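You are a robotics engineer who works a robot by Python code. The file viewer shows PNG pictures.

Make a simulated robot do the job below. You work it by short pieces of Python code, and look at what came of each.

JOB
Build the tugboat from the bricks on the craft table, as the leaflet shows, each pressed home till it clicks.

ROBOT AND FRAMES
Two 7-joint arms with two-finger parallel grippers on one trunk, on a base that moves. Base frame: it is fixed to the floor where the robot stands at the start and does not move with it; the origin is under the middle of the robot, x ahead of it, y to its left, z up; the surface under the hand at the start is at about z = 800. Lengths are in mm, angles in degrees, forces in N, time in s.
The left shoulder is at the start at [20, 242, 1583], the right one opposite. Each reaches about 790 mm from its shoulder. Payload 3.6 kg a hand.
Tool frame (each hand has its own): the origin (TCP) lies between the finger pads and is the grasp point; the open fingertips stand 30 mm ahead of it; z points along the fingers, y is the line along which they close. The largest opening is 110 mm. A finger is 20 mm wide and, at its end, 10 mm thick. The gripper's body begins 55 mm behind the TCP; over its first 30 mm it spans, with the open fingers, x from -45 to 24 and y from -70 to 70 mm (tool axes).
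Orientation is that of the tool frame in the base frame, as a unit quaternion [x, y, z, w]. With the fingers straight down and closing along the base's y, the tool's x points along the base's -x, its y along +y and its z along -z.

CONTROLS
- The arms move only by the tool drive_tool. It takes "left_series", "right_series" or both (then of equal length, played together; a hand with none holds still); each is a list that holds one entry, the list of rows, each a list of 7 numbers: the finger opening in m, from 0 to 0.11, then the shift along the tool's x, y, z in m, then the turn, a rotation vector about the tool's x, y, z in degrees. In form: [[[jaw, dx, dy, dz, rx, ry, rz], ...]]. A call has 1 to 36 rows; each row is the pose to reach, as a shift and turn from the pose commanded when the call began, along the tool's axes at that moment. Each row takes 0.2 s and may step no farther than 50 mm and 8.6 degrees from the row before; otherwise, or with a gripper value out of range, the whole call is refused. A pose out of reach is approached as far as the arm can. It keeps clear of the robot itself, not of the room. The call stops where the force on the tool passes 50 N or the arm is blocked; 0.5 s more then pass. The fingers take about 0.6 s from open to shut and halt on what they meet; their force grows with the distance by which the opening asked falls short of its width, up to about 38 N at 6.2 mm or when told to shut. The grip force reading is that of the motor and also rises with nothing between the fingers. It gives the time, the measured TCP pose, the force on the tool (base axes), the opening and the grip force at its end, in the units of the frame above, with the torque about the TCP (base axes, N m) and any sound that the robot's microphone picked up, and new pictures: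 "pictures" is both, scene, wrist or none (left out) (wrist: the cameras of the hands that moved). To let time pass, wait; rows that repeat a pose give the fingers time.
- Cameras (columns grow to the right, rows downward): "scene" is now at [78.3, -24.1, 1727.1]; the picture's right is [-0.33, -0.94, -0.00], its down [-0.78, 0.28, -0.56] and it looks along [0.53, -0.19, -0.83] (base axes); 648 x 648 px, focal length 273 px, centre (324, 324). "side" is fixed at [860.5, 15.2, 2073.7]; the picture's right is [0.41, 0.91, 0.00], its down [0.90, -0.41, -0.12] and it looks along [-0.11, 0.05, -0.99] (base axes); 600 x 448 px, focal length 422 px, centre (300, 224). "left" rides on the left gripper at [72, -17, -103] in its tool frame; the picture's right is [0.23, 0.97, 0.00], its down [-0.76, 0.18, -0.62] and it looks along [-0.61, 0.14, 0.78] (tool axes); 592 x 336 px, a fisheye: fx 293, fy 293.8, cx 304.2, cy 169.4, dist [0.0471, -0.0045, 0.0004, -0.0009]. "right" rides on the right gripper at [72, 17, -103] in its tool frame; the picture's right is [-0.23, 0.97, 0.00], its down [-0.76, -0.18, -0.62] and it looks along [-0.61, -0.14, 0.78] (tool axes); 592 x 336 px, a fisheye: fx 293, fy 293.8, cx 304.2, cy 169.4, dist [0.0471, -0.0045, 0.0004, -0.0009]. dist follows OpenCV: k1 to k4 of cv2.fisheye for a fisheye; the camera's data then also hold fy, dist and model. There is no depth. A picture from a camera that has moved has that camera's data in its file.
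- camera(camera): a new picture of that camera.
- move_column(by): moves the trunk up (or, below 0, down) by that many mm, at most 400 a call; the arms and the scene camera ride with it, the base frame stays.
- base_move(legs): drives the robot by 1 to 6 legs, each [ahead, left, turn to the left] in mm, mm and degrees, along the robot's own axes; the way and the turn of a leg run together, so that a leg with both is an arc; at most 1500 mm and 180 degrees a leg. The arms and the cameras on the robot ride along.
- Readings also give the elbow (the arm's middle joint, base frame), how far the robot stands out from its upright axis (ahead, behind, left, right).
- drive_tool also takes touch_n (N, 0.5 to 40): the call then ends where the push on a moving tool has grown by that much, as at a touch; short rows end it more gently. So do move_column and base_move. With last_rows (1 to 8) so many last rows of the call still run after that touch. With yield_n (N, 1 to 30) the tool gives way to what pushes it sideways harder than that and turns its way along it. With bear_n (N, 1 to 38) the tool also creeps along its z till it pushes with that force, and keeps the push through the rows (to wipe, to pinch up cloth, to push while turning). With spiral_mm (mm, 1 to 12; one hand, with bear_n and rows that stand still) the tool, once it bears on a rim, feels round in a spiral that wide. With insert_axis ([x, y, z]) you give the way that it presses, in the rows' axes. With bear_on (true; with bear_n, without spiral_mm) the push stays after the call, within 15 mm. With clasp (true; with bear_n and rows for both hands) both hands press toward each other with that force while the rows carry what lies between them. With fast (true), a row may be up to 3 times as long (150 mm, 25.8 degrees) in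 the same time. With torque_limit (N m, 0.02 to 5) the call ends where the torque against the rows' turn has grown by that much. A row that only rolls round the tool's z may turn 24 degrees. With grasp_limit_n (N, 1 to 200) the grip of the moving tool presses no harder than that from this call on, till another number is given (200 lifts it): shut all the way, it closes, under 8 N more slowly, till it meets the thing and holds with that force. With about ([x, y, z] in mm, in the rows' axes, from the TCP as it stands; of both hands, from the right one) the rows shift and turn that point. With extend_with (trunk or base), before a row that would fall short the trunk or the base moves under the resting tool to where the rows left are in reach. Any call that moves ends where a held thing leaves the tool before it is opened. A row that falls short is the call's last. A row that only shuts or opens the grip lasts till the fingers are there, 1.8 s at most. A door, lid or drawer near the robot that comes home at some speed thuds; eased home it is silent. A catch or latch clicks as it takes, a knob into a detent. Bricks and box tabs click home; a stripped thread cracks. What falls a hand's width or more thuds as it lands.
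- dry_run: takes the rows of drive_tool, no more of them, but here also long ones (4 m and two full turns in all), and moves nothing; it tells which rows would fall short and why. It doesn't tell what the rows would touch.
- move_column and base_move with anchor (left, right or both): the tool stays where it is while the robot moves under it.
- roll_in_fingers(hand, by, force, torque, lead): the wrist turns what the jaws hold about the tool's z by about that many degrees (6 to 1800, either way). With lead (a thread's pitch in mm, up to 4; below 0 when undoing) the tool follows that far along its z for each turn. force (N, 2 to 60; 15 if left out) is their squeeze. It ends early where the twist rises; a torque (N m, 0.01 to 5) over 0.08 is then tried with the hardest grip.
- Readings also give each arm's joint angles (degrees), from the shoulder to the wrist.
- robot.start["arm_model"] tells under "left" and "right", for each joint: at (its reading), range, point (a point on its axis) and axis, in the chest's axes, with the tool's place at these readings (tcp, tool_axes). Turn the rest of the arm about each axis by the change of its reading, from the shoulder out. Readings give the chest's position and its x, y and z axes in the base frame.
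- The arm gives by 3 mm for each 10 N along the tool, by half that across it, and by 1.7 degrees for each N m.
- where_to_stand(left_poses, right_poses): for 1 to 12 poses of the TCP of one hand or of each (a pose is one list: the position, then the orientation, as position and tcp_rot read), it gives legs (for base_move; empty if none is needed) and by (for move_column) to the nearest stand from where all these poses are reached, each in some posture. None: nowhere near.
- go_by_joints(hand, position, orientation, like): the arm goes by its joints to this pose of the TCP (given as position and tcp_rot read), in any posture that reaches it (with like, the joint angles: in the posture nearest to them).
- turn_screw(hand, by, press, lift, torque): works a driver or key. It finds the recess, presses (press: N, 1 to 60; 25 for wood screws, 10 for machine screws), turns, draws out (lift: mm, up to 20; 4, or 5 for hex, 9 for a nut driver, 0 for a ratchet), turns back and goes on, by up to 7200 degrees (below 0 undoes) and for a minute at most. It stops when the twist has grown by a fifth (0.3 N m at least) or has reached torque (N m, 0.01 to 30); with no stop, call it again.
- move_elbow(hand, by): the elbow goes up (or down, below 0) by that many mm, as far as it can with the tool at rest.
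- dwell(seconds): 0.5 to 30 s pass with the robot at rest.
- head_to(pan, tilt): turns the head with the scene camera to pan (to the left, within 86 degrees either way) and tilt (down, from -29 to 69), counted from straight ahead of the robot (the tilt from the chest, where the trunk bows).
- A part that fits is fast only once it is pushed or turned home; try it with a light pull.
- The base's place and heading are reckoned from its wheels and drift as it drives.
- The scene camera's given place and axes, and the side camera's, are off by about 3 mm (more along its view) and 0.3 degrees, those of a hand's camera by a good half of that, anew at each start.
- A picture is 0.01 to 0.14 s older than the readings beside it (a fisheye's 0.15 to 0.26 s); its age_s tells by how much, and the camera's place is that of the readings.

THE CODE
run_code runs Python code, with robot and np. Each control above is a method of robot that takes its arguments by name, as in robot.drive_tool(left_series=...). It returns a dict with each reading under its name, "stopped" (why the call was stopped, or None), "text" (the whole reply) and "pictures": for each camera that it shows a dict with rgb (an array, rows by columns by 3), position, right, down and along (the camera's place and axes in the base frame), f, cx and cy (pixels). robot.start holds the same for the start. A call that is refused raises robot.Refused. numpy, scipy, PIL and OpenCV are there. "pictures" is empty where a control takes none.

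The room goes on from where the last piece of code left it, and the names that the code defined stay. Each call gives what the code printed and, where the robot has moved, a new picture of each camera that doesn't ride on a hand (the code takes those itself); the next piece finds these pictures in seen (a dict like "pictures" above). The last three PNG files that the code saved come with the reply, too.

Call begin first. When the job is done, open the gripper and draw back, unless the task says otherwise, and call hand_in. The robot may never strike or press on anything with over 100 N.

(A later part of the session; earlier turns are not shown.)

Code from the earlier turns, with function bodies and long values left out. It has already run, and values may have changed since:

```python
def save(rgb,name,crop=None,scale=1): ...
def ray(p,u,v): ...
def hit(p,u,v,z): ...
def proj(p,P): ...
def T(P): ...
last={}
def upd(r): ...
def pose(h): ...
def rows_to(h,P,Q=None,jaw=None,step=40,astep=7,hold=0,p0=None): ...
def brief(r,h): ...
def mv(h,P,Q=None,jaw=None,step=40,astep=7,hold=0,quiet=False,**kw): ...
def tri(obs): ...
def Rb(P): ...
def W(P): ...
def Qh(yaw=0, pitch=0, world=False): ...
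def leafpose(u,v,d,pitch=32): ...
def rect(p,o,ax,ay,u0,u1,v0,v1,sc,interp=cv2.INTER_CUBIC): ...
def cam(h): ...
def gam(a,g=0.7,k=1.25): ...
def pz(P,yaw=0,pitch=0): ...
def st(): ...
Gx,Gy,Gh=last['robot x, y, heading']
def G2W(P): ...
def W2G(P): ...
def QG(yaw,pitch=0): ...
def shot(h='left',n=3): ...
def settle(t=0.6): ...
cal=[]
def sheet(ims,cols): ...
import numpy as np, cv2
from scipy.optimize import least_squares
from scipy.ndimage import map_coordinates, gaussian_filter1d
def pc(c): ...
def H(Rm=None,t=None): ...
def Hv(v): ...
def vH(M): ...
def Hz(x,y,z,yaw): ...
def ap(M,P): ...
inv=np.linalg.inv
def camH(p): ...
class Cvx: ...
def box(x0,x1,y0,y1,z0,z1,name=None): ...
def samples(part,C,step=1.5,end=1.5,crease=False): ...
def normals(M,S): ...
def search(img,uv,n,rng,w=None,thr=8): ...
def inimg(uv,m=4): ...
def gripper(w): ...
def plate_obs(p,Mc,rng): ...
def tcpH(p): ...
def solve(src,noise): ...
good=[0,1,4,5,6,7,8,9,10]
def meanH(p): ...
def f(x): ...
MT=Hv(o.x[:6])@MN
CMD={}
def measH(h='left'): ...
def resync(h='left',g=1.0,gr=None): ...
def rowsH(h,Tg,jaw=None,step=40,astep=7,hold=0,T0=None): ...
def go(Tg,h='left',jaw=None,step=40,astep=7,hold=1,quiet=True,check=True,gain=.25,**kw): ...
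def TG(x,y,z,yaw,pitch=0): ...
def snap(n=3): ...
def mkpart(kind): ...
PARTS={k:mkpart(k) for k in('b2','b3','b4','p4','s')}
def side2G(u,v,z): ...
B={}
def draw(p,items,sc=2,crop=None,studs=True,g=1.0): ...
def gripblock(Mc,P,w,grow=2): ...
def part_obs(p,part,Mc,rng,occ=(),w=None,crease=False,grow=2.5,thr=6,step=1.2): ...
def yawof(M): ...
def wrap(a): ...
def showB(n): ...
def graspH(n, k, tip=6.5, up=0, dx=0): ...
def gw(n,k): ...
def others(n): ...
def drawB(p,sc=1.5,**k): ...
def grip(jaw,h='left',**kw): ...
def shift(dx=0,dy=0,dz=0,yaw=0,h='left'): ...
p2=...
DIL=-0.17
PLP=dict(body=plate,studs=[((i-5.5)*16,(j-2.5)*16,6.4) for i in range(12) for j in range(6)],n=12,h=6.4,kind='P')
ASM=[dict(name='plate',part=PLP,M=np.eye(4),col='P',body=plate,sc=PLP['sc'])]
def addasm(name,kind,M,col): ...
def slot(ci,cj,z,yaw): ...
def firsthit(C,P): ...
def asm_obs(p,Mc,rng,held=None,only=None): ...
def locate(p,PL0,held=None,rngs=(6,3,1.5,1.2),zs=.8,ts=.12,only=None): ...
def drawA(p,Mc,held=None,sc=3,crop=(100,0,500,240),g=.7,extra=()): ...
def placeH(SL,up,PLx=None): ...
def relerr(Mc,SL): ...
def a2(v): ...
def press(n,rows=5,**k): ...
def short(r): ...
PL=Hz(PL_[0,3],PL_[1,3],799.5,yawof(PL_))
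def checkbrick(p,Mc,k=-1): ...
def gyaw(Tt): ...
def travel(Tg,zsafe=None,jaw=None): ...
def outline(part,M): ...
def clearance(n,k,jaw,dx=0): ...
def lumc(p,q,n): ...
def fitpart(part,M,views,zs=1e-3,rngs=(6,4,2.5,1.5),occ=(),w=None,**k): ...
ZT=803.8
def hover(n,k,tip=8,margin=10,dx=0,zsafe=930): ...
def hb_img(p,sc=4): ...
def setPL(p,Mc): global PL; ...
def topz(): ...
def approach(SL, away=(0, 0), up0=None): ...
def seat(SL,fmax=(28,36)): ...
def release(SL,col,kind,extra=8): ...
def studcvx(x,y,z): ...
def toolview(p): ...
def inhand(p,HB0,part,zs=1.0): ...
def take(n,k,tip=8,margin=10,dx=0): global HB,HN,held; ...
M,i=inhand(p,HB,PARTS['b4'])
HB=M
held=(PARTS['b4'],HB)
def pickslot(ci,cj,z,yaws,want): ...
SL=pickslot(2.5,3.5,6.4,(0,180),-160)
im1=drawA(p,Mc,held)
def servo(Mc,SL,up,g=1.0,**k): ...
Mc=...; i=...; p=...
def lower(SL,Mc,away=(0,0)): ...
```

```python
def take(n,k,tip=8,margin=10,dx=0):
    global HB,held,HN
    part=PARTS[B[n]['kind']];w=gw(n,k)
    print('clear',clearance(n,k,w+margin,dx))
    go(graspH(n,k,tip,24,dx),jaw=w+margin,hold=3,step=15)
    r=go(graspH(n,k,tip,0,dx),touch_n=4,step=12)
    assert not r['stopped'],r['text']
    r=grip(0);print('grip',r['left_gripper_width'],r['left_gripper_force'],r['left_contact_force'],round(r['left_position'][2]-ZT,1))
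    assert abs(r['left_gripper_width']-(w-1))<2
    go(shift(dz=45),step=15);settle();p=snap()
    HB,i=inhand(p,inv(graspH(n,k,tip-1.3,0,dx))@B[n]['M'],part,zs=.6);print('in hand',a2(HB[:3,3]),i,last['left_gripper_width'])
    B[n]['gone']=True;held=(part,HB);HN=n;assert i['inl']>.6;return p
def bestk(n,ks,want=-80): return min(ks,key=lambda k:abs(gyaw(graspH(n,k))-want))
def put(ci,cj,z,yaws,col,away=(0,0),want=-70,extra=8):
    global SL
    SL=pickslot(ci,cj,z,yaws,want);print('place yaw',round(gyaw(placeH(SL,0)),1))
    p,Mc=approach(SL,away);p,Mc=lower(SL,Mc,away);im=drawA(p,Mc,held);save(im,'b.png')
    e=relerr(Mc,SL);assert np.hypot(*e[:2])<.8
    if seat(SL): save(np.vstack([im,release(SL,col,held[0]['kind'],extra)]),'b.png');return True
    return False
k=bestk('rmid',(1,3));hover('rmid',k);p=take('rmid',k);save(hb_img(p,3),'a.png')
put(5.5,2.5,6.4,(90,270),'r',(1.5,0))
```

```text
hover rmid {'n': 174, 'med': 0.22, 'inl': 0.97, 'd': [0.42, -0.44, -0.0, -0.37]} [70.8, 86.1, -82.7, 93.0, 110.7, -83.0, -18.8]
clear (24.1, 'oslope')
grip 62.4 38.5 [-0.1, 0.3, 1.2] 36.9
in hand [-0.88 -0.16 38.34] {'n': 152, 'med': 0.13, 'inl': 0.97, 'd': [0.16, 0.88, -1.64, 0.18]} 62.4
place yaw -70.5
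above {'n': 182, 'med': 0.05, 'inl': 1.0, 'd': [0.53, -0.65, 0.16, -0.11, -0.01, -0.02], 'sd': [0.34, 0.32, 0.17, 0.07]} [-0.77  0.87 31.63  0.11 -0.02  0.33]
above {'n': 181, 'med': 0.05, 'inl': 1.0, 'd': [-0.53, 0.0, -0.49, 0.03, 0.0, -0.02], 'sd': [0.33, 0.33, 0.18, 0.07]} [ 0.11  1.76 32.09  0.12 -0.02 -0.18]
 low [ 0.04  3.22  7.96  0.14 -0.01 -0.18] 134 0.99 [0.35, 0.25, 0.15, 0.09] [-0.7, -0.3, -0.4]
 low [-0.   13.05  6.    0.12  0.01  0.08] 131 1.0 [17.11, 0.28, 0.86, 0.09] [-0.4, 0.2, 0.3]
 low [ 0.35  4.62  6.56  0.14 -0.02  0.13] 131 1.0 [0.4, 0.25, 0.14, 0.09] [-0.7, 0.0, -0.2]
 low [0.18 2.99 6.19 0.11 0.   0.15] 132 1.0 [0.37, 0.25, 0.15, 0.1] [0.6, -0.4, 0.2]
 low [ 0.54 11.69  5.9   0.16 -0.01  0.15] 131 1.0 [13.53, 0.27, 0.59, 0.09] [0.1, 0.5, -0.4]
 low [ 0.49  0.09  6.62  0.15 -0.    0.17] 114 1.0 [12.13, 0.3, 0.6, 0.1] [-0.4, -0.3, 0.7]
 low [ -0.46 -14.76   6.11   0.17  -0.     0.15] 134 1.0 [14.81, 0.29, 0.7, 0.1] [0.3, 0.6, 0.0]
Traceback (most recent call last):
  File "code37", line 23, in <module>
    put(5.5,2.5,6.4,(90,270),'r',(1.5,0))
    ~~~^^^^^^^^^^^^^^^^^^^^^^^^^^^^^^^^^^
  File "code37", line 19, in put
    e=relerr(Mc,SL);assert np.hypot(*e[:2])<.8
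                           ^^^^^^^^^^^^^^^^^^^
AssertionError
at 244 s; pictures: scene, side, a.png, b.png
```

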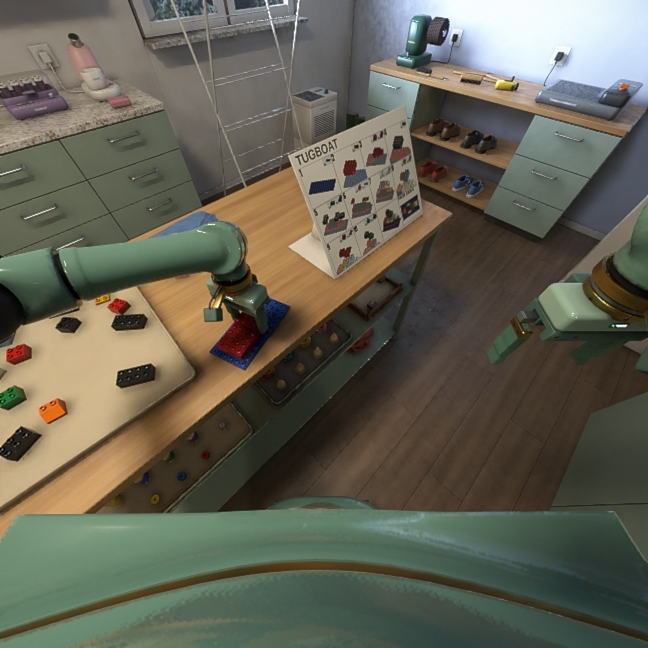

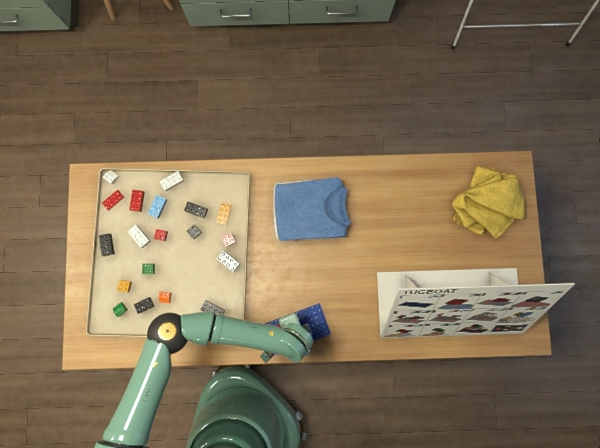

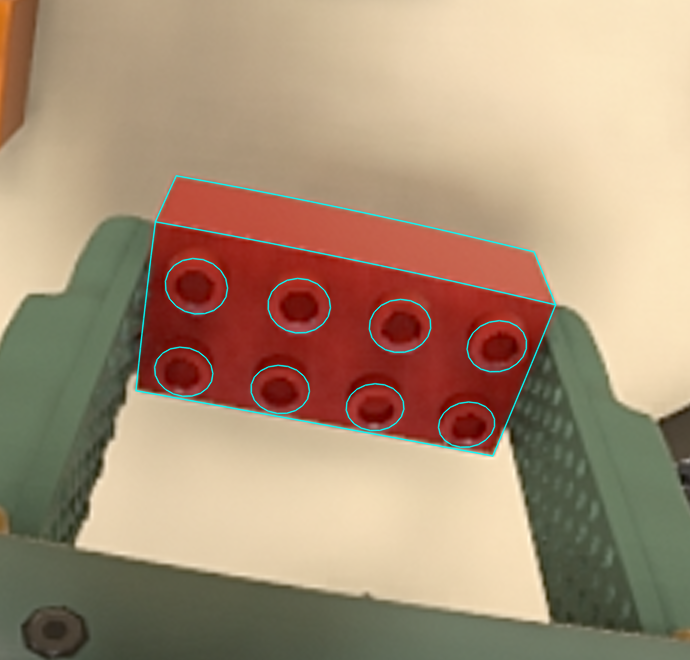

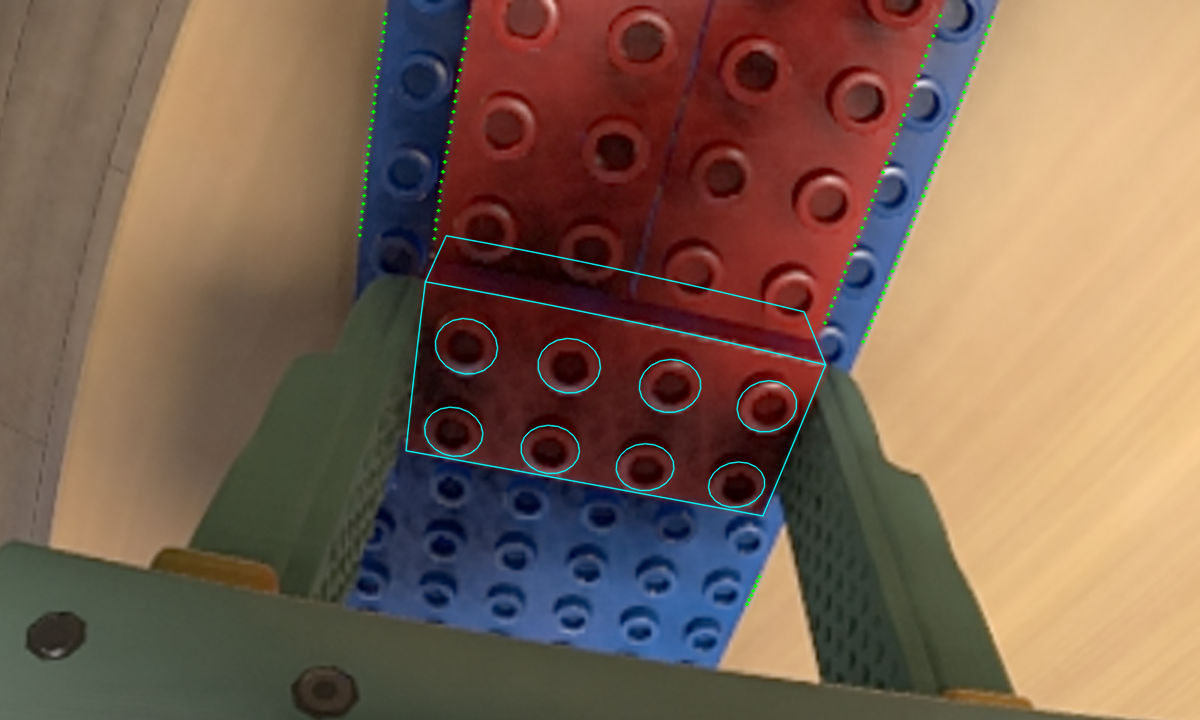

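```python
plow=snap()
d=PL[:3,0]*1.5;go(shift(d[0],d[1],0),step=5);go(shift(dz=55),step=15);settle()
p=snap()
best=None
for dx in range(-30,31,5):
    Mc,i=locate(p,PL@Hz(dx,0,0,0),held)
    if i['sd'][0]<1 and (best is None or i['n']*i['inl']>best[0]): best=(i['n']*i['inl'],Mc,i)
_,Mc,i=best;setPL(p,Mc);Mc,i=locate(p,PL,held);print(i,a2(relerr(Mc,SL)),a2(W2G(PL[:3,3])),wrap(yawof(PL)-Gh))
save(drawA(p,Mc,held,extra=[(a['part'],Mc@a['M'],(255,255,0)) for a in ASM]),'a.png')
def vis_studs(p,Mc,held=None,only=None):
    C=inv(Mc)[:3,3];out=[]
    for k,a in enumerate(ASM):
        if only is not None and k not in only: continue
        for c in ap(a['M'],a['part']['studs']): out.append(np.r_[c,k])
    out=np.array(out);ok=np.ones(len(out),bool)
    for off in([3.5,0],[-3.5,0],[0,3.5],[0,-3.5]):
        P=out[:,:3]+[off[0],off[1],4];c=ap(Mc,P);ok&=inimg(pc(c),4)&(c[:,2]>20)&~gripblock(Mc,P,p['w'],3)
        for a in ASM: ok&=~a['body'].blocks(C,P,.5)
        if held is not None:
            A=inv(held[1])@MT@Mc;ok&=~held[0]['body'].blocks(ap(A,[C])[0],ap(A,P),3.5)
    return out[ok]
def ringS(c,r,h,m=16):
    a=np.arange(m)*2*np.pi/m;u=np.stack([np.cos(a),np.sin(a),0*a],1);t=np.stack([-np.sin(a),np.cos(a),0*a],1)
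    return np.vstack([np.hstack([q[:3]+[0,0,h]+r*u,t,np.tile(q[:3]+[0,0,h],(m,1)),np.zeros((m,2))]) for q in c])
def stud_obs(p,Mc,c,r,h,rng):
    S=ringS(c,r,h);uv,n=normals(Mc,S);lg=np.log(p['rgb']+12)*60
    q,ok,b=search(lg,uv,n,rng,w=[.6,.5,.6],thr=3);return S[ok],q[ok],n[ok]
def calstud(p,Mc,c):
    r,h=2.8,4.0
    for rng in(1.5,1.2,1.0):
        S,q,n=stud_obs(p,Mc,c,r,h,rng);U=(S[:,:3]-S[:,6:9])/r;B0=S[:,6:9]-[0,0,h]
        o=least_squares(lambda x:((pc(ap(Mc,B0+U*x[0]+[0,0,x[1]]))-q)*n).sum(1),[r,h],loss='cauchy',f_scale=.3);r,h=o.x
    return round(r,2),round(h,2),len(q),round(float(np.median(np.abs(o.fun))),2)
c=vis_studs(p,Mc,held);print('plate',calstud(p,Mc,c[c[:,3]==0]),'red',calstud(p,Mc,c[c[:,3]>0]))
sv=ASM[1:];del ASM[1:]
for j in good:
    q=dict(cal[j]);q['C']=meanH(q)@MT;M_,i=locate(q,Hz(1109.34,-70.27,799.49,81.47));print(j,calstud(q,M_,vis_studs(q,M_)))
ASM+=sv
```

```text
{'n': 210, 'med': 0.06, 'inl': 1.0, 'd': [-0.64, 0.17, -0.29, -0.0, 0.17, -0.07], 'sd': [0.3, 0.56, 0.25, 0.09]} [-0.14  1.5  61.32 -0.03  0.01  0.19] [ 476.4  -237.68  799.5 ] -70.67673121786343
plate (np.float64(2.77), np.float64(4.51), 104, 0.22) red (np.float64(2.94), np.float64(4.59), 140, 0.19)
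0 (np.float64(2.72), np.float64(4.8), 968, 0.16)
1 (np.float64(2.82), np.float64(4.7), 766, 0.19)
4 (np.float64(2.67), np.float64(4.98), 912, 0.21)
5 (np.float64(2.65), np.float64(5.0), 1035, 0.2)
6 (np.float64(2.8), np.float64(3.97), 833, 0.2)
7 (np.float64(2.8), np.float64(3.94), 890, 0.22)
8 (np.float64(2.76), np.float64(4.28), 1080, 0.19)
9 (np.float64(2.81), np.float64(4.21), 909, 0.25)
10 (np.float64(2.8), np.float64(3.79), 789, 0.19)
at 247 s; pictures: scene, side, a.png
```

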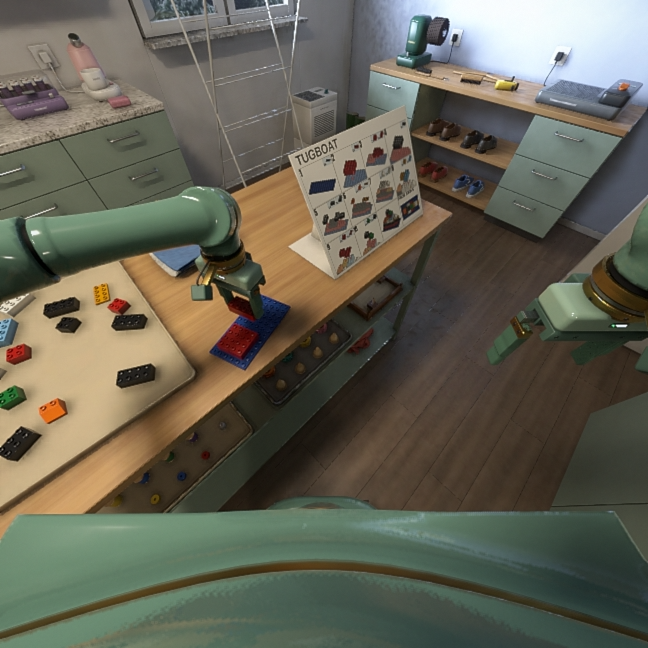

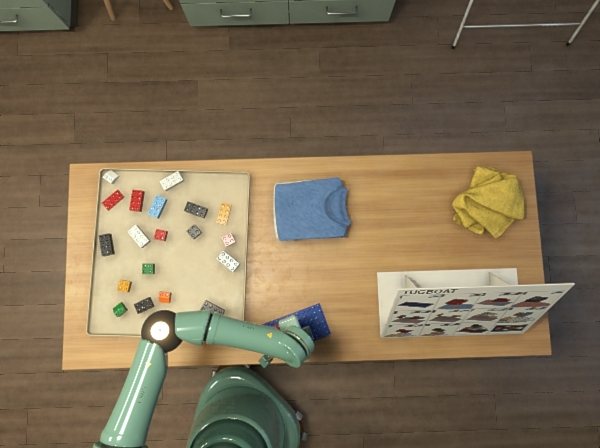

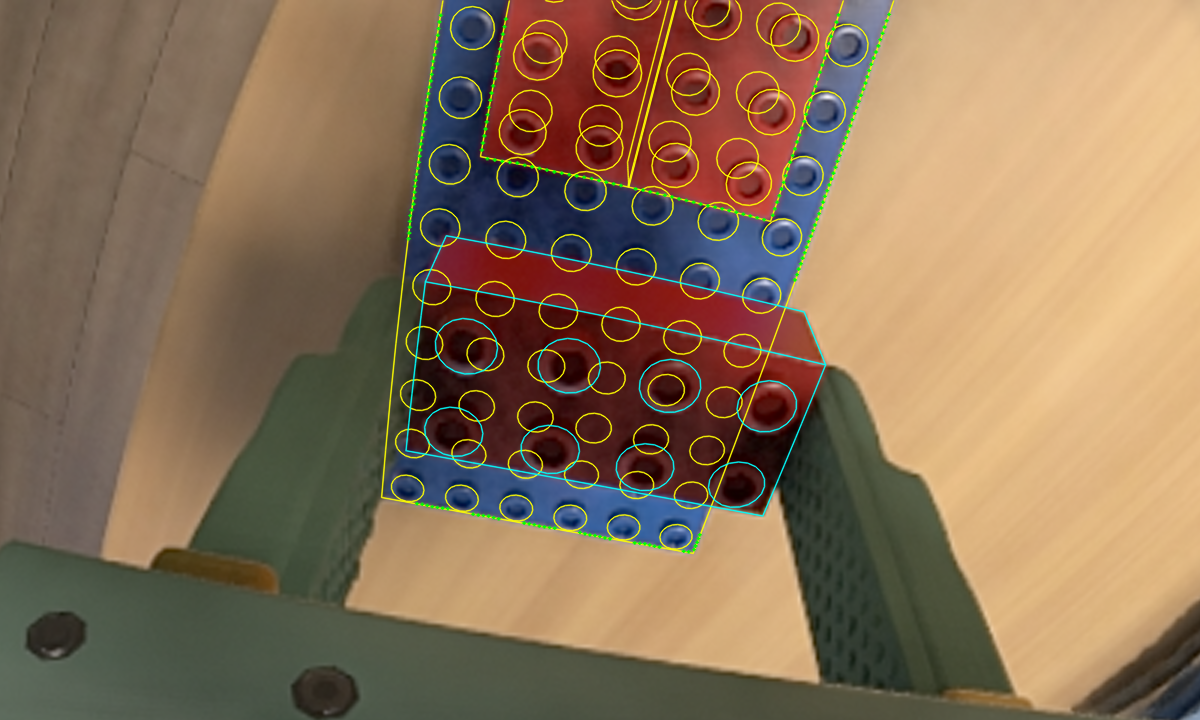

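```python
RI,HS=2.83,4.4
def locate(p,PL0,held=None,rngs=(6,3,1.5,1.2),zs=.8,ts=.12,only=None,sw=.45):
    x=np.zeros(6);Ci=inv(p['C'])
    def mk(x): return Hv(np.r_[0,0,0,Ci[:3,:3]@[x[4],x[5],0]])@Ci@PL0@Hz(*x[:4])
    for rng in list(rngs)+[1.0]:
        S,q,n,lum,own=asm_obs(p,mk(x),max(rng,1.2),held,only);lum=lumc(p,q,n);wt=np.ones(len(S));ne=len(S)
        c=vis_studs(p,mk(x),held,only)
        if len(c):
            S2,q2,n2=stud_obs(p,mk(x),c,RI,HS,min(rng,3.5))
            S,q,n=np.vstack([S,S2]),np.vstack([q,q2]),np.vstack([n,n2]);lum=np.r_[lum,np.zeros(len(S2))];wt=np.r_[wt,np.full(len(S2),sw if rng<2 else .25)]
        f=lambda x:np.r_[(((pc(ap(mk(x),S[:,:3]))-q)*n).sum(1)+DIL*lum)*wt,x[2]/zs*.6,x[4:]/ts*.6,x[[0,1,3]]*.15]
        o=least_squares(f,x,loss='cauchy',f_scale=max(.25,rng/5));x=o.x
    r=o.fun[:-6]/wt;cov=inv(o.jac.T@o.jac)*.6**2
    p['pts']=(q,r,own)
    return mk(x),dict(n=ne,ns=len(r)-ne,med=round(float(np.median(np.abs(r[:ne]))),2),inl=round(float(np.mean(np.abs(r[:ne])<.6)),2),sinl=round(float(np.mean(np.abs(r[ne:])<.5)),2) if len(r)>ne else 0,d=[round(v,2) for v in x.tolist()],sd=[round(v,2) for v in np.sqrt(np.diag(cov))[:4].tolist()])
def inhand(p,HB0,part,zs=.6):
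    x=np.zeros(4);q_=dict(p);q_['C']=MT;mk=lambda x:inv(MT)@HB0@Hz(*x)
    for rng in(3,2,1.5,1.0):
        S,q,n=part_obs(q_,part,mk(x),max(rng,1.3),grow=1.5,thr=5);lum=lumc(p,q,n);ne=len(S);wt=np.ones(ne)
        if rng<2.5:
            S2,q2,n2=stud_obs(p,mk(x),np.array(part['studs'],float),RI+.07,HS,rng)
            S,q,n=np.vstack([S,S2]),np.vstack([q,q2]),np.vstack([n,n2]);lum=np.r_[lum,np.zeros(len(S2))];wt=np.r_[wt,np.full(len(S2),.45)]
        f=lambda x:np.r_[(((pc(ap(mk(x),S[:,:3]))-q)*n).sum(1)+DIL*lum)*wt,x[2]/zs*.8,x[0]*.1,x[1]*.1,x[3]*.3]
        o=least_squares(f,x,loss='cauchy',f_scale=max(.25,rng/5));x=o.x
    r=o.fun[:-4]/wt
    return HB0@Hz(*x),dict(n=ne,ns=len(r)-ne,inl=round(float(np.mean(np.abs(r[:ne])<.6)),2),sinl=round(float(np.mean(np.abs(r[ne:])<.5)),2),d=[round(v,2) for v in x.tolist()])
H0=HB.copy();H0[2,3]=37;H0[0,3]=-.2
for q in(p,plow): M,i=inhand(q,H0,PARTS['b4']);print(a2(M[:3,3]),i)
HB=inhand(p,H0,PARTS['b4'])[0];held=(PARTS['b4'],HB)
Mc,i=locate(p,PL,held);print(i,a2(relerr(Mc,SL)));setPL(p,Mc)
for dx in(-2,0,2):
    M_,i=locate(plow,PL@Hz(dx,0,0,0),held,rngs=(3,1.5,1.2));print(i,a2(relerr(M_,SL)))
```

```text
[-0.72 -0.18 38.13] {'n': 109, 'ns': 124, 'inl': 0.99, 'sinl': 0.83, 'd': [0.03, 0.52, -1.13, -0.08]}
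[-0.16 -0.25 37.38] {'n': 58, 'ns': 125, 'inl': 0.84, 'sinl': 0.96, 'd': [0.1, -0.04, -0.38, -0.05]}
{'n': 210, 'ns': 256, 'med': 0.06, 'inl': 1.0, 'sinl': 0.9, 'd': [-0.82, 0.64, -0.48, -0.0, 0.21, -0.2], 'sd': [0.28, 0.51, 0.26, 0.07]} [ 0.06  1.38 61.68 -0.09  0.13  0.11]
{'n': 133, 'ns': 202, 'med': 0.05, 'inl': 1.0, 'sinl': 0.71, 'd': [1.47, 1.26, -0.6, -0.02, 0.01, -0.07], 'sd': [0.3, 0.31, 0.16, 0.09]} [-0.32  0.58  6.72  0.14  0.07  0.05]
{'n': 133, 'ns': 202, 'med': 0.05, 'inl': 1.0, 'sinl': 0.71, 'd': [-0.52, 1.26, -0.6, -0.02, 0.01, -0.07], 'sd': [0.29, 0.31, 0.15, 0.08]} [-0.32  0.58  6.72  0.14  0.07  0.05]
{'n': 133, 'ns': 29, 'med': 0.04, 'inl': 1.0, 'sinl': 0.38, 'd': [-0.63, 1.1, -0.65, -0.03, 0.01, -0.01], 'sd': [0.4, 0.26, 0.16, 0.09]} [-0.33 -1.3   6.76  0.15  0.01  0.06]
at 247 s; pictures: none, as the robot has not moved
```

```python
def locate2(p,PL0,held=None,only=None,rngs=(3,1.5,1.2)):
    res=[]
    for d in[(0,0),(2,0),(-2,0),(0,2),(0,-2)]:
        Mc,i=locate(p,PL0@Hz(*d,0,0),held,rngs=rngs,only=only);pts=p['pts']
        tot=16*max(1,len(vis_studs(p,Mc,held,only)));i['sq']=round(i['ns']*i['sinl']/tot,2)
        res.append((i['n']*i['inl']+i['ns']*i['sinl'],Mc,i,pts))
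        if i['sq']>.5 and i['inl']>.85: break
    _,Mc,i,p['pts']=max(res,key=lambda t:t[0]);return Mc,i
def okfit(i): return i['inl']>.7 and max(i['sd'][:2])<.8 and i['n']>30 and i.get('sq',1)>.25
def approach(SL,away=(0,0),up0=None):
    zs=max(930,topz()+60);A=Hz(away[0],away[1],0,0)@SL
    up0=max(16,topz()-799.5-SL[2,3]+8) if up0 is None else up0
    travel(placeH(A,up0),zs);settle()
    p=snap();Mc,i=locate2(p,PL,held,rngs=(5,3,1.5,1.2));print('above',i,a2(relerr(Mc,SL)));save(drawA(p,Mc,held),'b.png');assert okfit(i);setPL(p,Mc)
    if np.hypot(*relerr(Mc,A)[:2])>.9:
        servo(Mc,A,up0,g=.8);settle();p=snap();Mc,i=locate2(p,PL,held);print('above',a2(relerr(Mc,SL)));assert okfit(i),i;setPL(p,Mc)
    return p,Mc
def lower(SL,Mc,away=(0,0)):
    A=Hz(away[0],away[1],0,0)@SL
    r=servo(Mc,A,7,step=10,touch_n=4);assert not r['stopped'],r['text']
    tot=0
    for it in range(7):
        settle(.7);p=snap();Mc,i=locate2(p,PL,held);e=relerr(Mc,SL);print(' low',a2(e),i['n'],i['inl'],i['sq'],i['sd'],last['left_contact_force'])
        save(drawA(p,Mc,held),'b.png');assert okfit(i) and np.hypot(e[0],e[1])<3.5 and tot<6,i
        setPL(p,Mc)
        if np.hypot(e[0],e[1])<.45 and abs(e[5])<.4 or it==6: break
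        servo(Mc,SL,6.5,g=.65,step=10);tot+=.65*np.hypot(e[0],e[1])
    return p,Mc
def seat(SL,fmax=(28,36)):
    heard=[]
    r=press(5,rows=6);resync(g=.5);heard+=[r.get('heard')]
    p=snap();Mc,i=locate2(p,PL,held);e=relerr(Mc,SL);print(' touch',a2(e),r['left_contact_force'],r.get('heard'))
    assert np.hypot(e[0],e[1])<1.0 and e[2]<5.2,e
    for f_ in fmax:
        r=press(f_,rows=8);resync(g=.5);heard+=[r.get('heard')]
        p=snap();Mc,i=locate2(p,PL,held);e=relerr(Mc,SL);print(' press',f_,a2(e),r['left_contact_force'],r['left_torque'],r.get('heard'),r['stopped'])
        if any(h and 'click' in str(h) for h in heard): break
    r=press(1.5,rows=8);resync(g=.7);heard+=[r.get('heard')]
    if okfit(i): setPL(p,Mc)
    ok=any(h and 'click' in str(h) for h in heard);print('CLICK' if ok else 'NO CLICK',heard,r['left_contact_force']);return ok
def release(SL,col,kind,extra=8):
    r=grip(last['left_gripper_width']+1+extra);resync(g=.5);print(' open',r['left_gripper_width'],r['left_contact_force'],r.get('heard'))
    addasm(HN,kind,SL,col)
    r=go(shift(dz=45),step=15);settle();p=snap();Mc,i=locate2(p,PL,only=list(range(len(ASM)-1)))
    if okfit(i): setPL(p,Mc)
    print(' after',i,'brick',checkbrick(p,Mc),r.get('heard'),'plate',a2(W2G(PL[:3,3])[:2]),round(wrap(yawof(PL)-Gh),2))
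    return drawA(p,Mc,extra=[(ASM[-1]['part'],Mc@SL,(0,255,255))])
def draw(p,items,sc=2,crop=None,studs=True,g=1.0):
    im=cv2.resize((255*(np.clip(p['rgb'],0,255)/255)**g).astype(np.float32),None,fx=sc,fy=sc,interpolation=cv2.INTER_CUBIC).clip(0,255).astype(np.uint8)
    for part,Mc,col in items:
        b=part['body'];C=inv(Mc)[:3,3];fr=b.N@C+b.D>0
        if ap(Mc,[[0,0,0]])[0,2]<20: continue
        def line(P):
            uv=(pc(ap(Mc,P))+.5)*sc-.5;cv2.polylines(im,[(uv*16).astype(np.int32)],False,col,1,cv2.LINE_AA,4)
        for i,j,f,g_ in b.edges:
            if fr[f] or fr[g_]: line(np.linspace(b.V[i],b.V[j],12))
        if studs:
            for x,y,z in part['studs']: line([[x+4.7*np.cos(a),y+4.7*np.sin(a),z+HS] for a in np.linspace(0,6.283,20)])
    if crop: im=im[int(crop[1]*sc):int(crop[3]*sc),int(crop[0]*sc):int(crop[2]*sc)]
    return im
HB=inhand(p,H0,PARTS['b4'],zs=.3)[0];held=(PARTS['b4'],HB);print(a2(HB[:3,3]))
put(5.5,2.5,6.4,(90,270),'r',(1.5,0))
```

```text
[-0.72 -0.18 38.13]
place yaw -70.8
above {'n': 180, 'ns': 244, 'med': 0.05, 'inl': 1.0, 'sinl': 0.88, 'd': [-1.56, 0.75, -0.56, -0.1, 0.25, -0.15], 'sd': [0.45, 0.4, 0.23, 0.07], 'sq': 0.84} [ 1.19  3.14 31.61 -0.3   0.03  0.12]
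above [-0.46  1.69 32.15 -0.29  0.02 -0.37]
 low [ 0.47  0.59  7.01 -0.15 -0.    0.04] 133 1.0 0.7 [0.29, 0.3, 0.15, 0.09] [-0.1, 0.1, -1.1]
 low [-0.63  0.5   6.44 -0.22 -0.02  0.08] 132 1.0 0.73 [0.29, 0.29, 0.15, 0.09] [-0.1, -0.2, -1.0]
 low [-0.32  0.24  6.96 -0.21 -0.04  0.06] 133 1.0 0.72 [0.27, 0.31, 0.15, 0.08] [0.3, -0.1, -0.7]
 touch [-0.05  0.6   2.83 -0.07  0.06  0.05] [-0.9, 0.2, 2.7] None
 press 28 [-0.06  0.63 -0.68 -0.15  0.13  0.13] [-4.3, -4.7, 27.5] [-0.25, 0.03, -0.03] click None
CLICK [None, 'click', None] [0.5, -0.1, 0.8]
 open 71.1 [-0.5, -0.4, -0.2] None
 after {'n': 200, 'ns': 525, 'med': 0.05, 'inl': 1.0, 'sinl': 0.9, 'd': [-0.39, 1.1, -0.45, -0.03, 0.2, -0.23], 'sd': [0.34, 0.42, 0.23, 0.05], 'sq': 0.87} brick {'n': 96, 'med': 0.1, 'inl': 0.98, 'd': [0.2, 0.02, 0.23, -0.04]} None plate [ 476.83 -237.06] -70.69
at 263 s; pictures: scene, side, b.png
```

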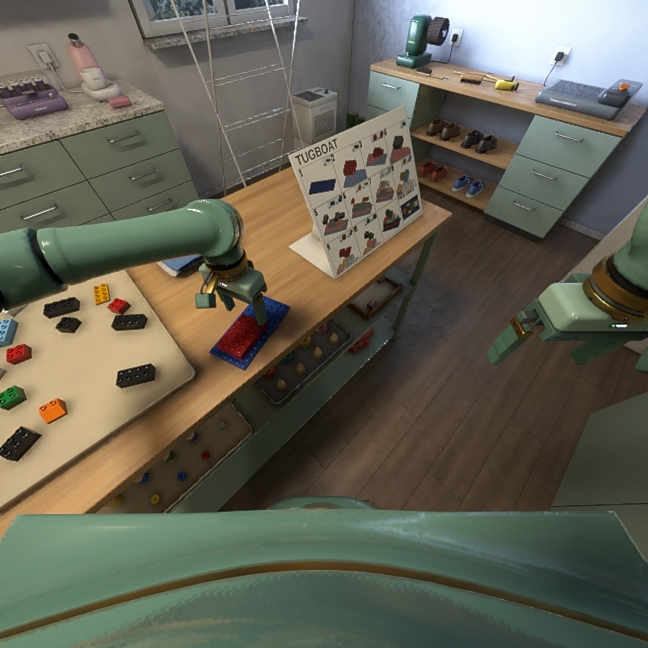

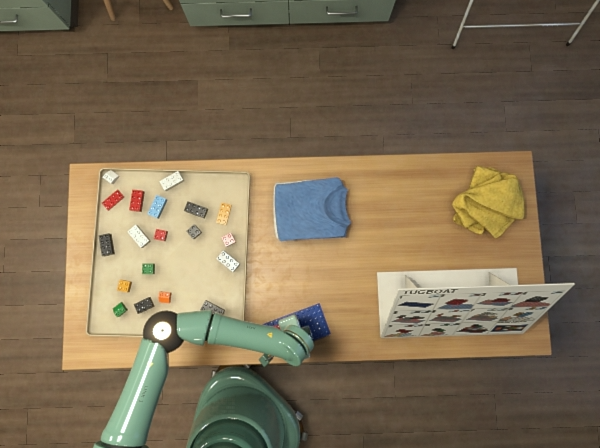

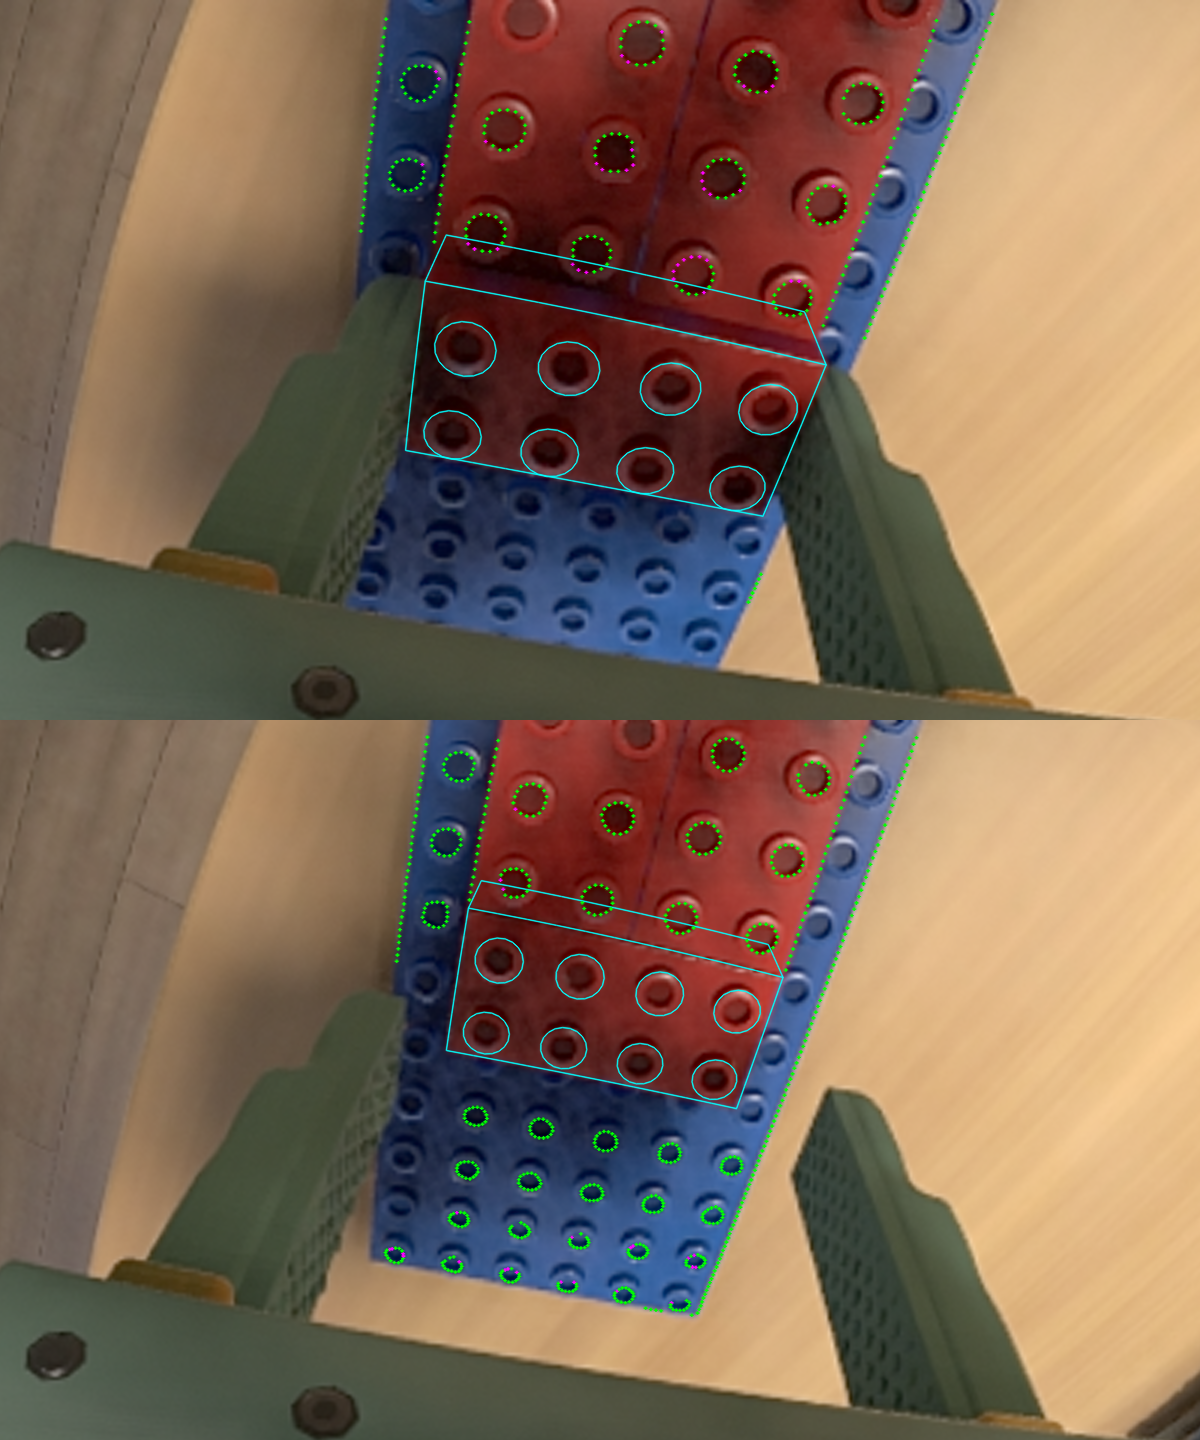

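```python
import pickle
def rob(r,s): return s*np.sign(r)*np.sqrt(np.log1p((r/s)**2))
def inhand(p,HB0,part,zs=.6,bias=.7):
    ray_=HB0[:3,3]-[0,0,12]-MT[:3,3];ray_=ray_/ray_[2]*bias
    HB0=H(None,ray_)@HB0
    x=np.zeros(4);q_=dict(p);q_['C']=MT;mk=lambda x:inv(MT)@HB0@Hz(*x)
    for rng in(3,2,1.5,1.0):
        S,q,n=part_obs(q_,part,mk(x),max(rng,1.3),grow=1.5,thr=5);lum=lumc(p,q,n);ne=len(S);wt=np.ones(ne)
        if rng<2.5:
            S2,q2,n2=stud_obs(p,mk(x),np.array(part['studs'],float),RI+.07,HS,rng)
            S,q,n=np.vstack([S,S2]),np.vstack([q,q2]),np.vstack([n,n2]);lum=np.r_[lum,np.zeros(len(S2))];wt=np.r_[wt,np.full(len(S2),.45)]
        res=lambda x:((pc(ap(mk(x),S[:,:3]))-q)*n).sum(1)+DIL*lum
        f=lambda x:np.r_[rob(res(x)*wt,max(.25,rng/5)),x[2]/zs*.6,x[0]*.1,x[1]*.1,x[3]*.3]
        x=least_squares(f,x).x
    r=res(x)
    return H(None,-ray_)@HB0@Hz(*x),dict(n=ne,ns=len(r)-ne,inl=round(float(np.mean(np.abs(r[:ne])<.6)),2),sinl=round(float(np.mean(np.abs(r[ne:])<.5)),2),d=[round(v,2) for v in x.tolist()])
def baseG(): 
    x,y,h=last['robot x, y, heading'];return np.r_[W2G([x,y]),wrap(h-Gh)]
def drive(x,y,hd=None):
    b=baseG();d=np.array([x,y])-b[:2];a=np.radians(b[2]);legs=[]
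    if np.linalg.norm(d)>3: legs.append([float(d[0]*np.cos(a)+d[1]*np.sin(a)),float(-d[0]*np.sin(a)+d[1]*np.cos(a)),0.])
    if hd is not None and abs(wrap(hd-b[2]))>.7: legs.append([0.,0.,float(wrap(hd-b[2]))])
    r=upd(robot.base_move(legs=legs));resync();resync('right');print('base',baseG(),r['stopped'],r.get('heard'));assert not r['stopped'];return r
travel(H(Qh(0),W([400,250,1000])),jaw=110);st()
drive(0,450);drive(0,850);r=drive(520,850,-135)
r=upd(robot.head_to(pan=40,tilt=50))
```

```text
base [1414.2, -524.3, 108.3] out [455.0, 306.0, 565.0, 606.0] chest [  50.4   -4.7 1193.8] bow 8.1 trav [-307.0, 456.0]
  left [398.8 249.5 999.7] elb [ 247.7  494.4 1198.8] [102.2, 61.1, -94.9, 125.0, 124.9, -106.5, 97.7]
  right [ 325.  -306.1 1020.8] elb [ 165.6 -543.  1169.9] [78.2, 76.5, -63.8, 139.3, 133.8, -121.2, 103.4]
base [ -4.3 454.6 -44.6] None None
base [ -2.1 854.8 -44.2] None None
base [ 533.1  840.1 -134.9] None None
at 283 s; pictures: scene, side
```

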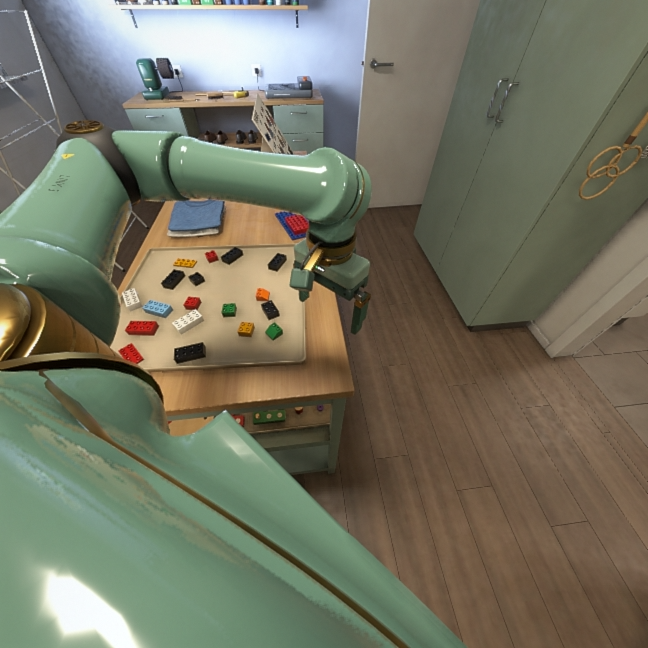

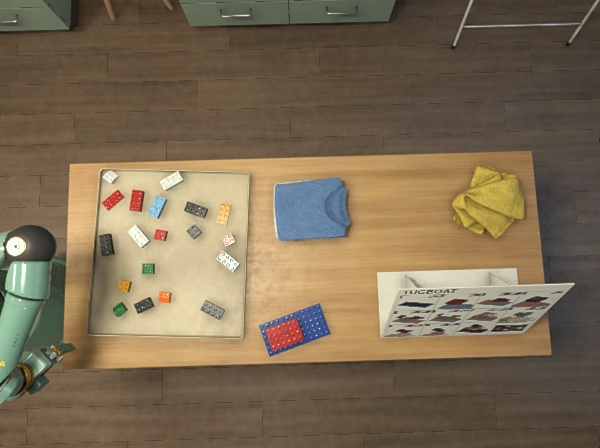

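```python
def colof(n): return {'b':'b'}.get(n[0],n[0])
def applyfix(D):
    global PL,Gx,Gy,Gh
    for b in B.values(): b['M']=D@b['M']
    PL=D@PL;g=D@Hz(Gx,Gy,0,Gh);Gx,Gy,Gh=g[0,3],g[1,3],yawof(g)
def about(c,dx,dy,a): return Hz(c[0]+dx,c[1]+dy,0,a)@Hz(-c[0],-c[1],0,0)
def register(p,rng=60,arng=5,apply=True):
    img=cv2.GaussianBlur(np.asarray(p['rgb'],np.float32),(0,0),.8);Hh,Ww=img.shape[:2];maps={}
    s_=img.sum(2,keepdims=True)+1;ch=img/s_;L=s_[...,0]/3
    maps['r']=np.clip((ch[...,0]-.5)/.12,0,1)*np.clip((.27-ch[...,1])/.05,0,1);maps['k']=np.clip((70-L)/30,0,1)*np.clip((.5-ch[...,0])/.06,0,1)
    maps['g']=np.clip((ch[...,1]-.4)/.08,0,1);maps['b']=np.clip((ch[...,2]-.34)/.05,0,1)*(L>70);maps['y']=maps['o']=np.clip((.17-ch[...,2])/.06,0,1)*(ch[...,1]>.24)
    pts={}
    for n,b in B.items():
        c=colof(n)
        if b.get('gone') or c=='w': continue
        P_=PARTS[b['kind']];hx=P_['n']*8-4
        pts.setdefault(c,[]).append(ap(b['M'],[[x,y,P_['h']*.8] for x in np.linspace(-hx,hx,4) for y in(-12,-4,4,12)]))
    pts={c:np.vstack(v) for c,v in pts.items()};cen=np.vstack(list(pts.values())).mean(0)
    def score(x):
        D=about(cen,*x);t=0
        for c,P in pts.items():
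            uv=proj(p,ap(D,P));t+=map_coordinates(maps[c],[uv[:,1],uv[:,0]],order=1).sum()
        return t
    g=np.arange(-rng,rng+1,10);best=max(((score((a,b,c)),(a,b,c)) for a in g for b in g for c in np.arange(-arng,arng+.1,2.5)))[1]
    from scipy.optimize import minimize
    o=minimize(lambda x:-score(x),best,method='Nelder-Mead',options=dict(initial_simplex=np.array(best)+np.array([[0,0,0],[5,0,0],[0,5,0],[0,0,1.5]]),xatol=.1,fatol=.01))
    print('register',a2(o.x),'score',round(-o.fun),'of',sum(len(v) for v in pts.values()))
    if apply: applyfix(about(cen,*o.x))
def showreg(p,sc=3,crop=None):
    im=cv2.resize(np.asarray(p['rgb']).astype(np.uint8),None,fx=sc,fy=sc,interpolation=cv2.INTER_CUBIC)
    Ls=[outline(PARTS[b['kind']],b['M']@Hz(0,0,PARTS[b['kind']]['h'],0)) for b in B.values() if not b.get('gone')]
    Ls.append(np.array([G2W([x,y,800]) for x,y in[(385,-980),(383,450),(995,450),(995,-980)]]))
    for L_ in Ls: cv2.polylines(im,[((proj(p,L_)+.5)*sc).astype(np.int32)],False,(0,255,255),1,cv2.LINE_AA)
    return im if crop is None else im[crop[1]*sc:crop[3]*sc,crop[0]*sc:crop[2]*sc]
p=seen['scene'];register(p);print(baseG());save(showreg(p,3,(90,200,400,450)),'a.png')
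```

```text
register [-22.49   3.38   0.42] score 237 of 256
[ 516.6  834.1 -135.3]
at 283 s; pictures: a.png
```

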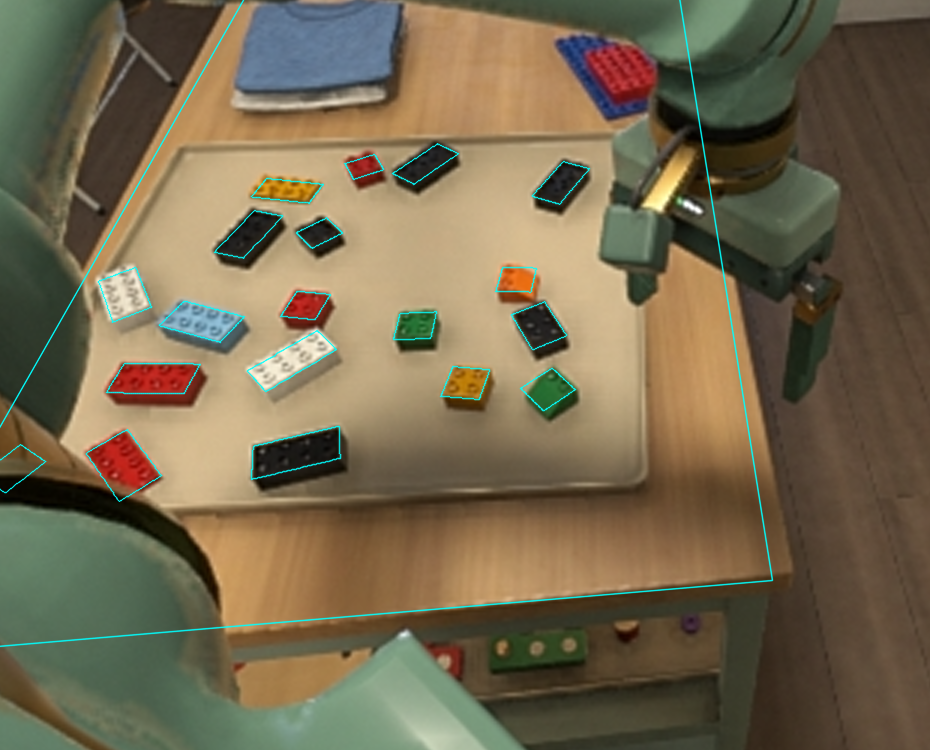

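```python
r=drive(620,805);register(r['pictures']['scene'],rng=30);print(baseG())
YMAX=-30
def survey(x,y,z,yaw):
    travel(TG(x,y,z,yaw),jaw=110);settle();p=snap();register(p,rng=10,arng=0)
    A=[];Bq=[]
    for n,b in B.items():
        if b.get('gone'): continue
        M,i=fitpart(PARTS[b['kind']],b['M'],[p],occ=others(n))
        if i['n']>90 and i['inl']>.85: A.append(b['M'][:2,3]);Bq.append(M[:2,3])
    A,Bq=np.array(A),np.array(Bq);c=A.mean(0)
    o=least_squares(lambda x:(ap(about(c,*x),np.c_[A,0*A[:,0]])[:,:2]-Bq).ravel(),np.zeros(3),loss='soft_l1');applyfix(about(c,*o.x));print('survey',len(A),a2(o.x),np.abs(o.fun).max().round(1))
    return p
p=survey(800,260,990,-90);save(drawB(p,2),'a.png')
def setdown(x,y,yaw,sym=180,want=-150):
    c=[Hz(*G2W([x,y,ZT]),Gh+yaw+a) for a in range(0,360,sym)];M=min(c,key=lambda M:abs(gyaw(M@inv(HB))-want))
    travel(Hz(0,0,30,0)@M@inv(HB),900)
    r=go(Hz(0,0,4,0)@M@inv(HB),step=12,touch_n=3);assert not r['stopped']
    r=go(Hz(0,0,-1.5,0)@M@inv(HB),step=1.5,touch_n=2.5);print('down',r['stopped'],r['left_contact_force'],round(r['left_position'][2]-ZT-HB[2,3],1))
    r=grip(last['left_gripper_width']+10);resync(g=.5);go(shift(dz=45),step=15);settle()
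    B[HN]['M']=M;B[HN]['gone']=False;p=snap();M2,i=fitpart(held[0],M,[p],occ=others(HN));B[HN]['M']=M2;print('set',HN,showB(HN),i,r.get('heard'));return p
k=bestk('rfar',(1,3),-120);hover('rfar',k);take('rfar',k);p=setdown(665,115,0,want=-90);save(drawB(p,2),'b.png')
```

```text
base [ 620.6  807.1 -135.3] None None
register [ 0.08 -0.76  0.05] score 219 of 256
[ 621.5  806.6 -135.4]
register [ 4.45 -3.9   0.14] score 162 of 256
survey 6 [ 0.46 -2.39  0.17] 4.5
hover rfar {'n': 174, 'med': 0.21, 'inl': 0.93, 'd': [0.87, 0.04, -0.0, -1.18]} [112.4, 119.6, -118.5, 113.1, 104.7, -92.9, 64.1]
clear (26.4, 'w2')
grip 62.2 38.0 [-0.4, -0.5, -0.2] 37.7
in hand [-0.76 -0.29 37.17] {'n': 107, 'ns': 128, 'inl': 1.0, 'sinl': 0.66, 'd': [0.29, 0.76, -0.47, 0.32]} 62.2
!! stop/dev stopped in row 4 (left hand): the force on the tool changed by as much as was asked; the commanded pose now lies on the row's line, as far along as the tool got [-1.4 -0.4 -2.6  0.1 -0.1  0.2]
down stopped in row 4 (left hand): the force on the tool changed by as much as was asked; the commanded pose now lies on the row's line, as far along as the tool got [0.5, -1.0, -0.4] 1.1
set rfar [664.8, 112.6, 803.8, 179.7] {'n': 173, 'med': 0.14, 'inl': 0.99, 'd': [0.25, 2.38, -0.0, -0.35]} None
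at 307 s; pictures: scene, side, a.png, b.png
```

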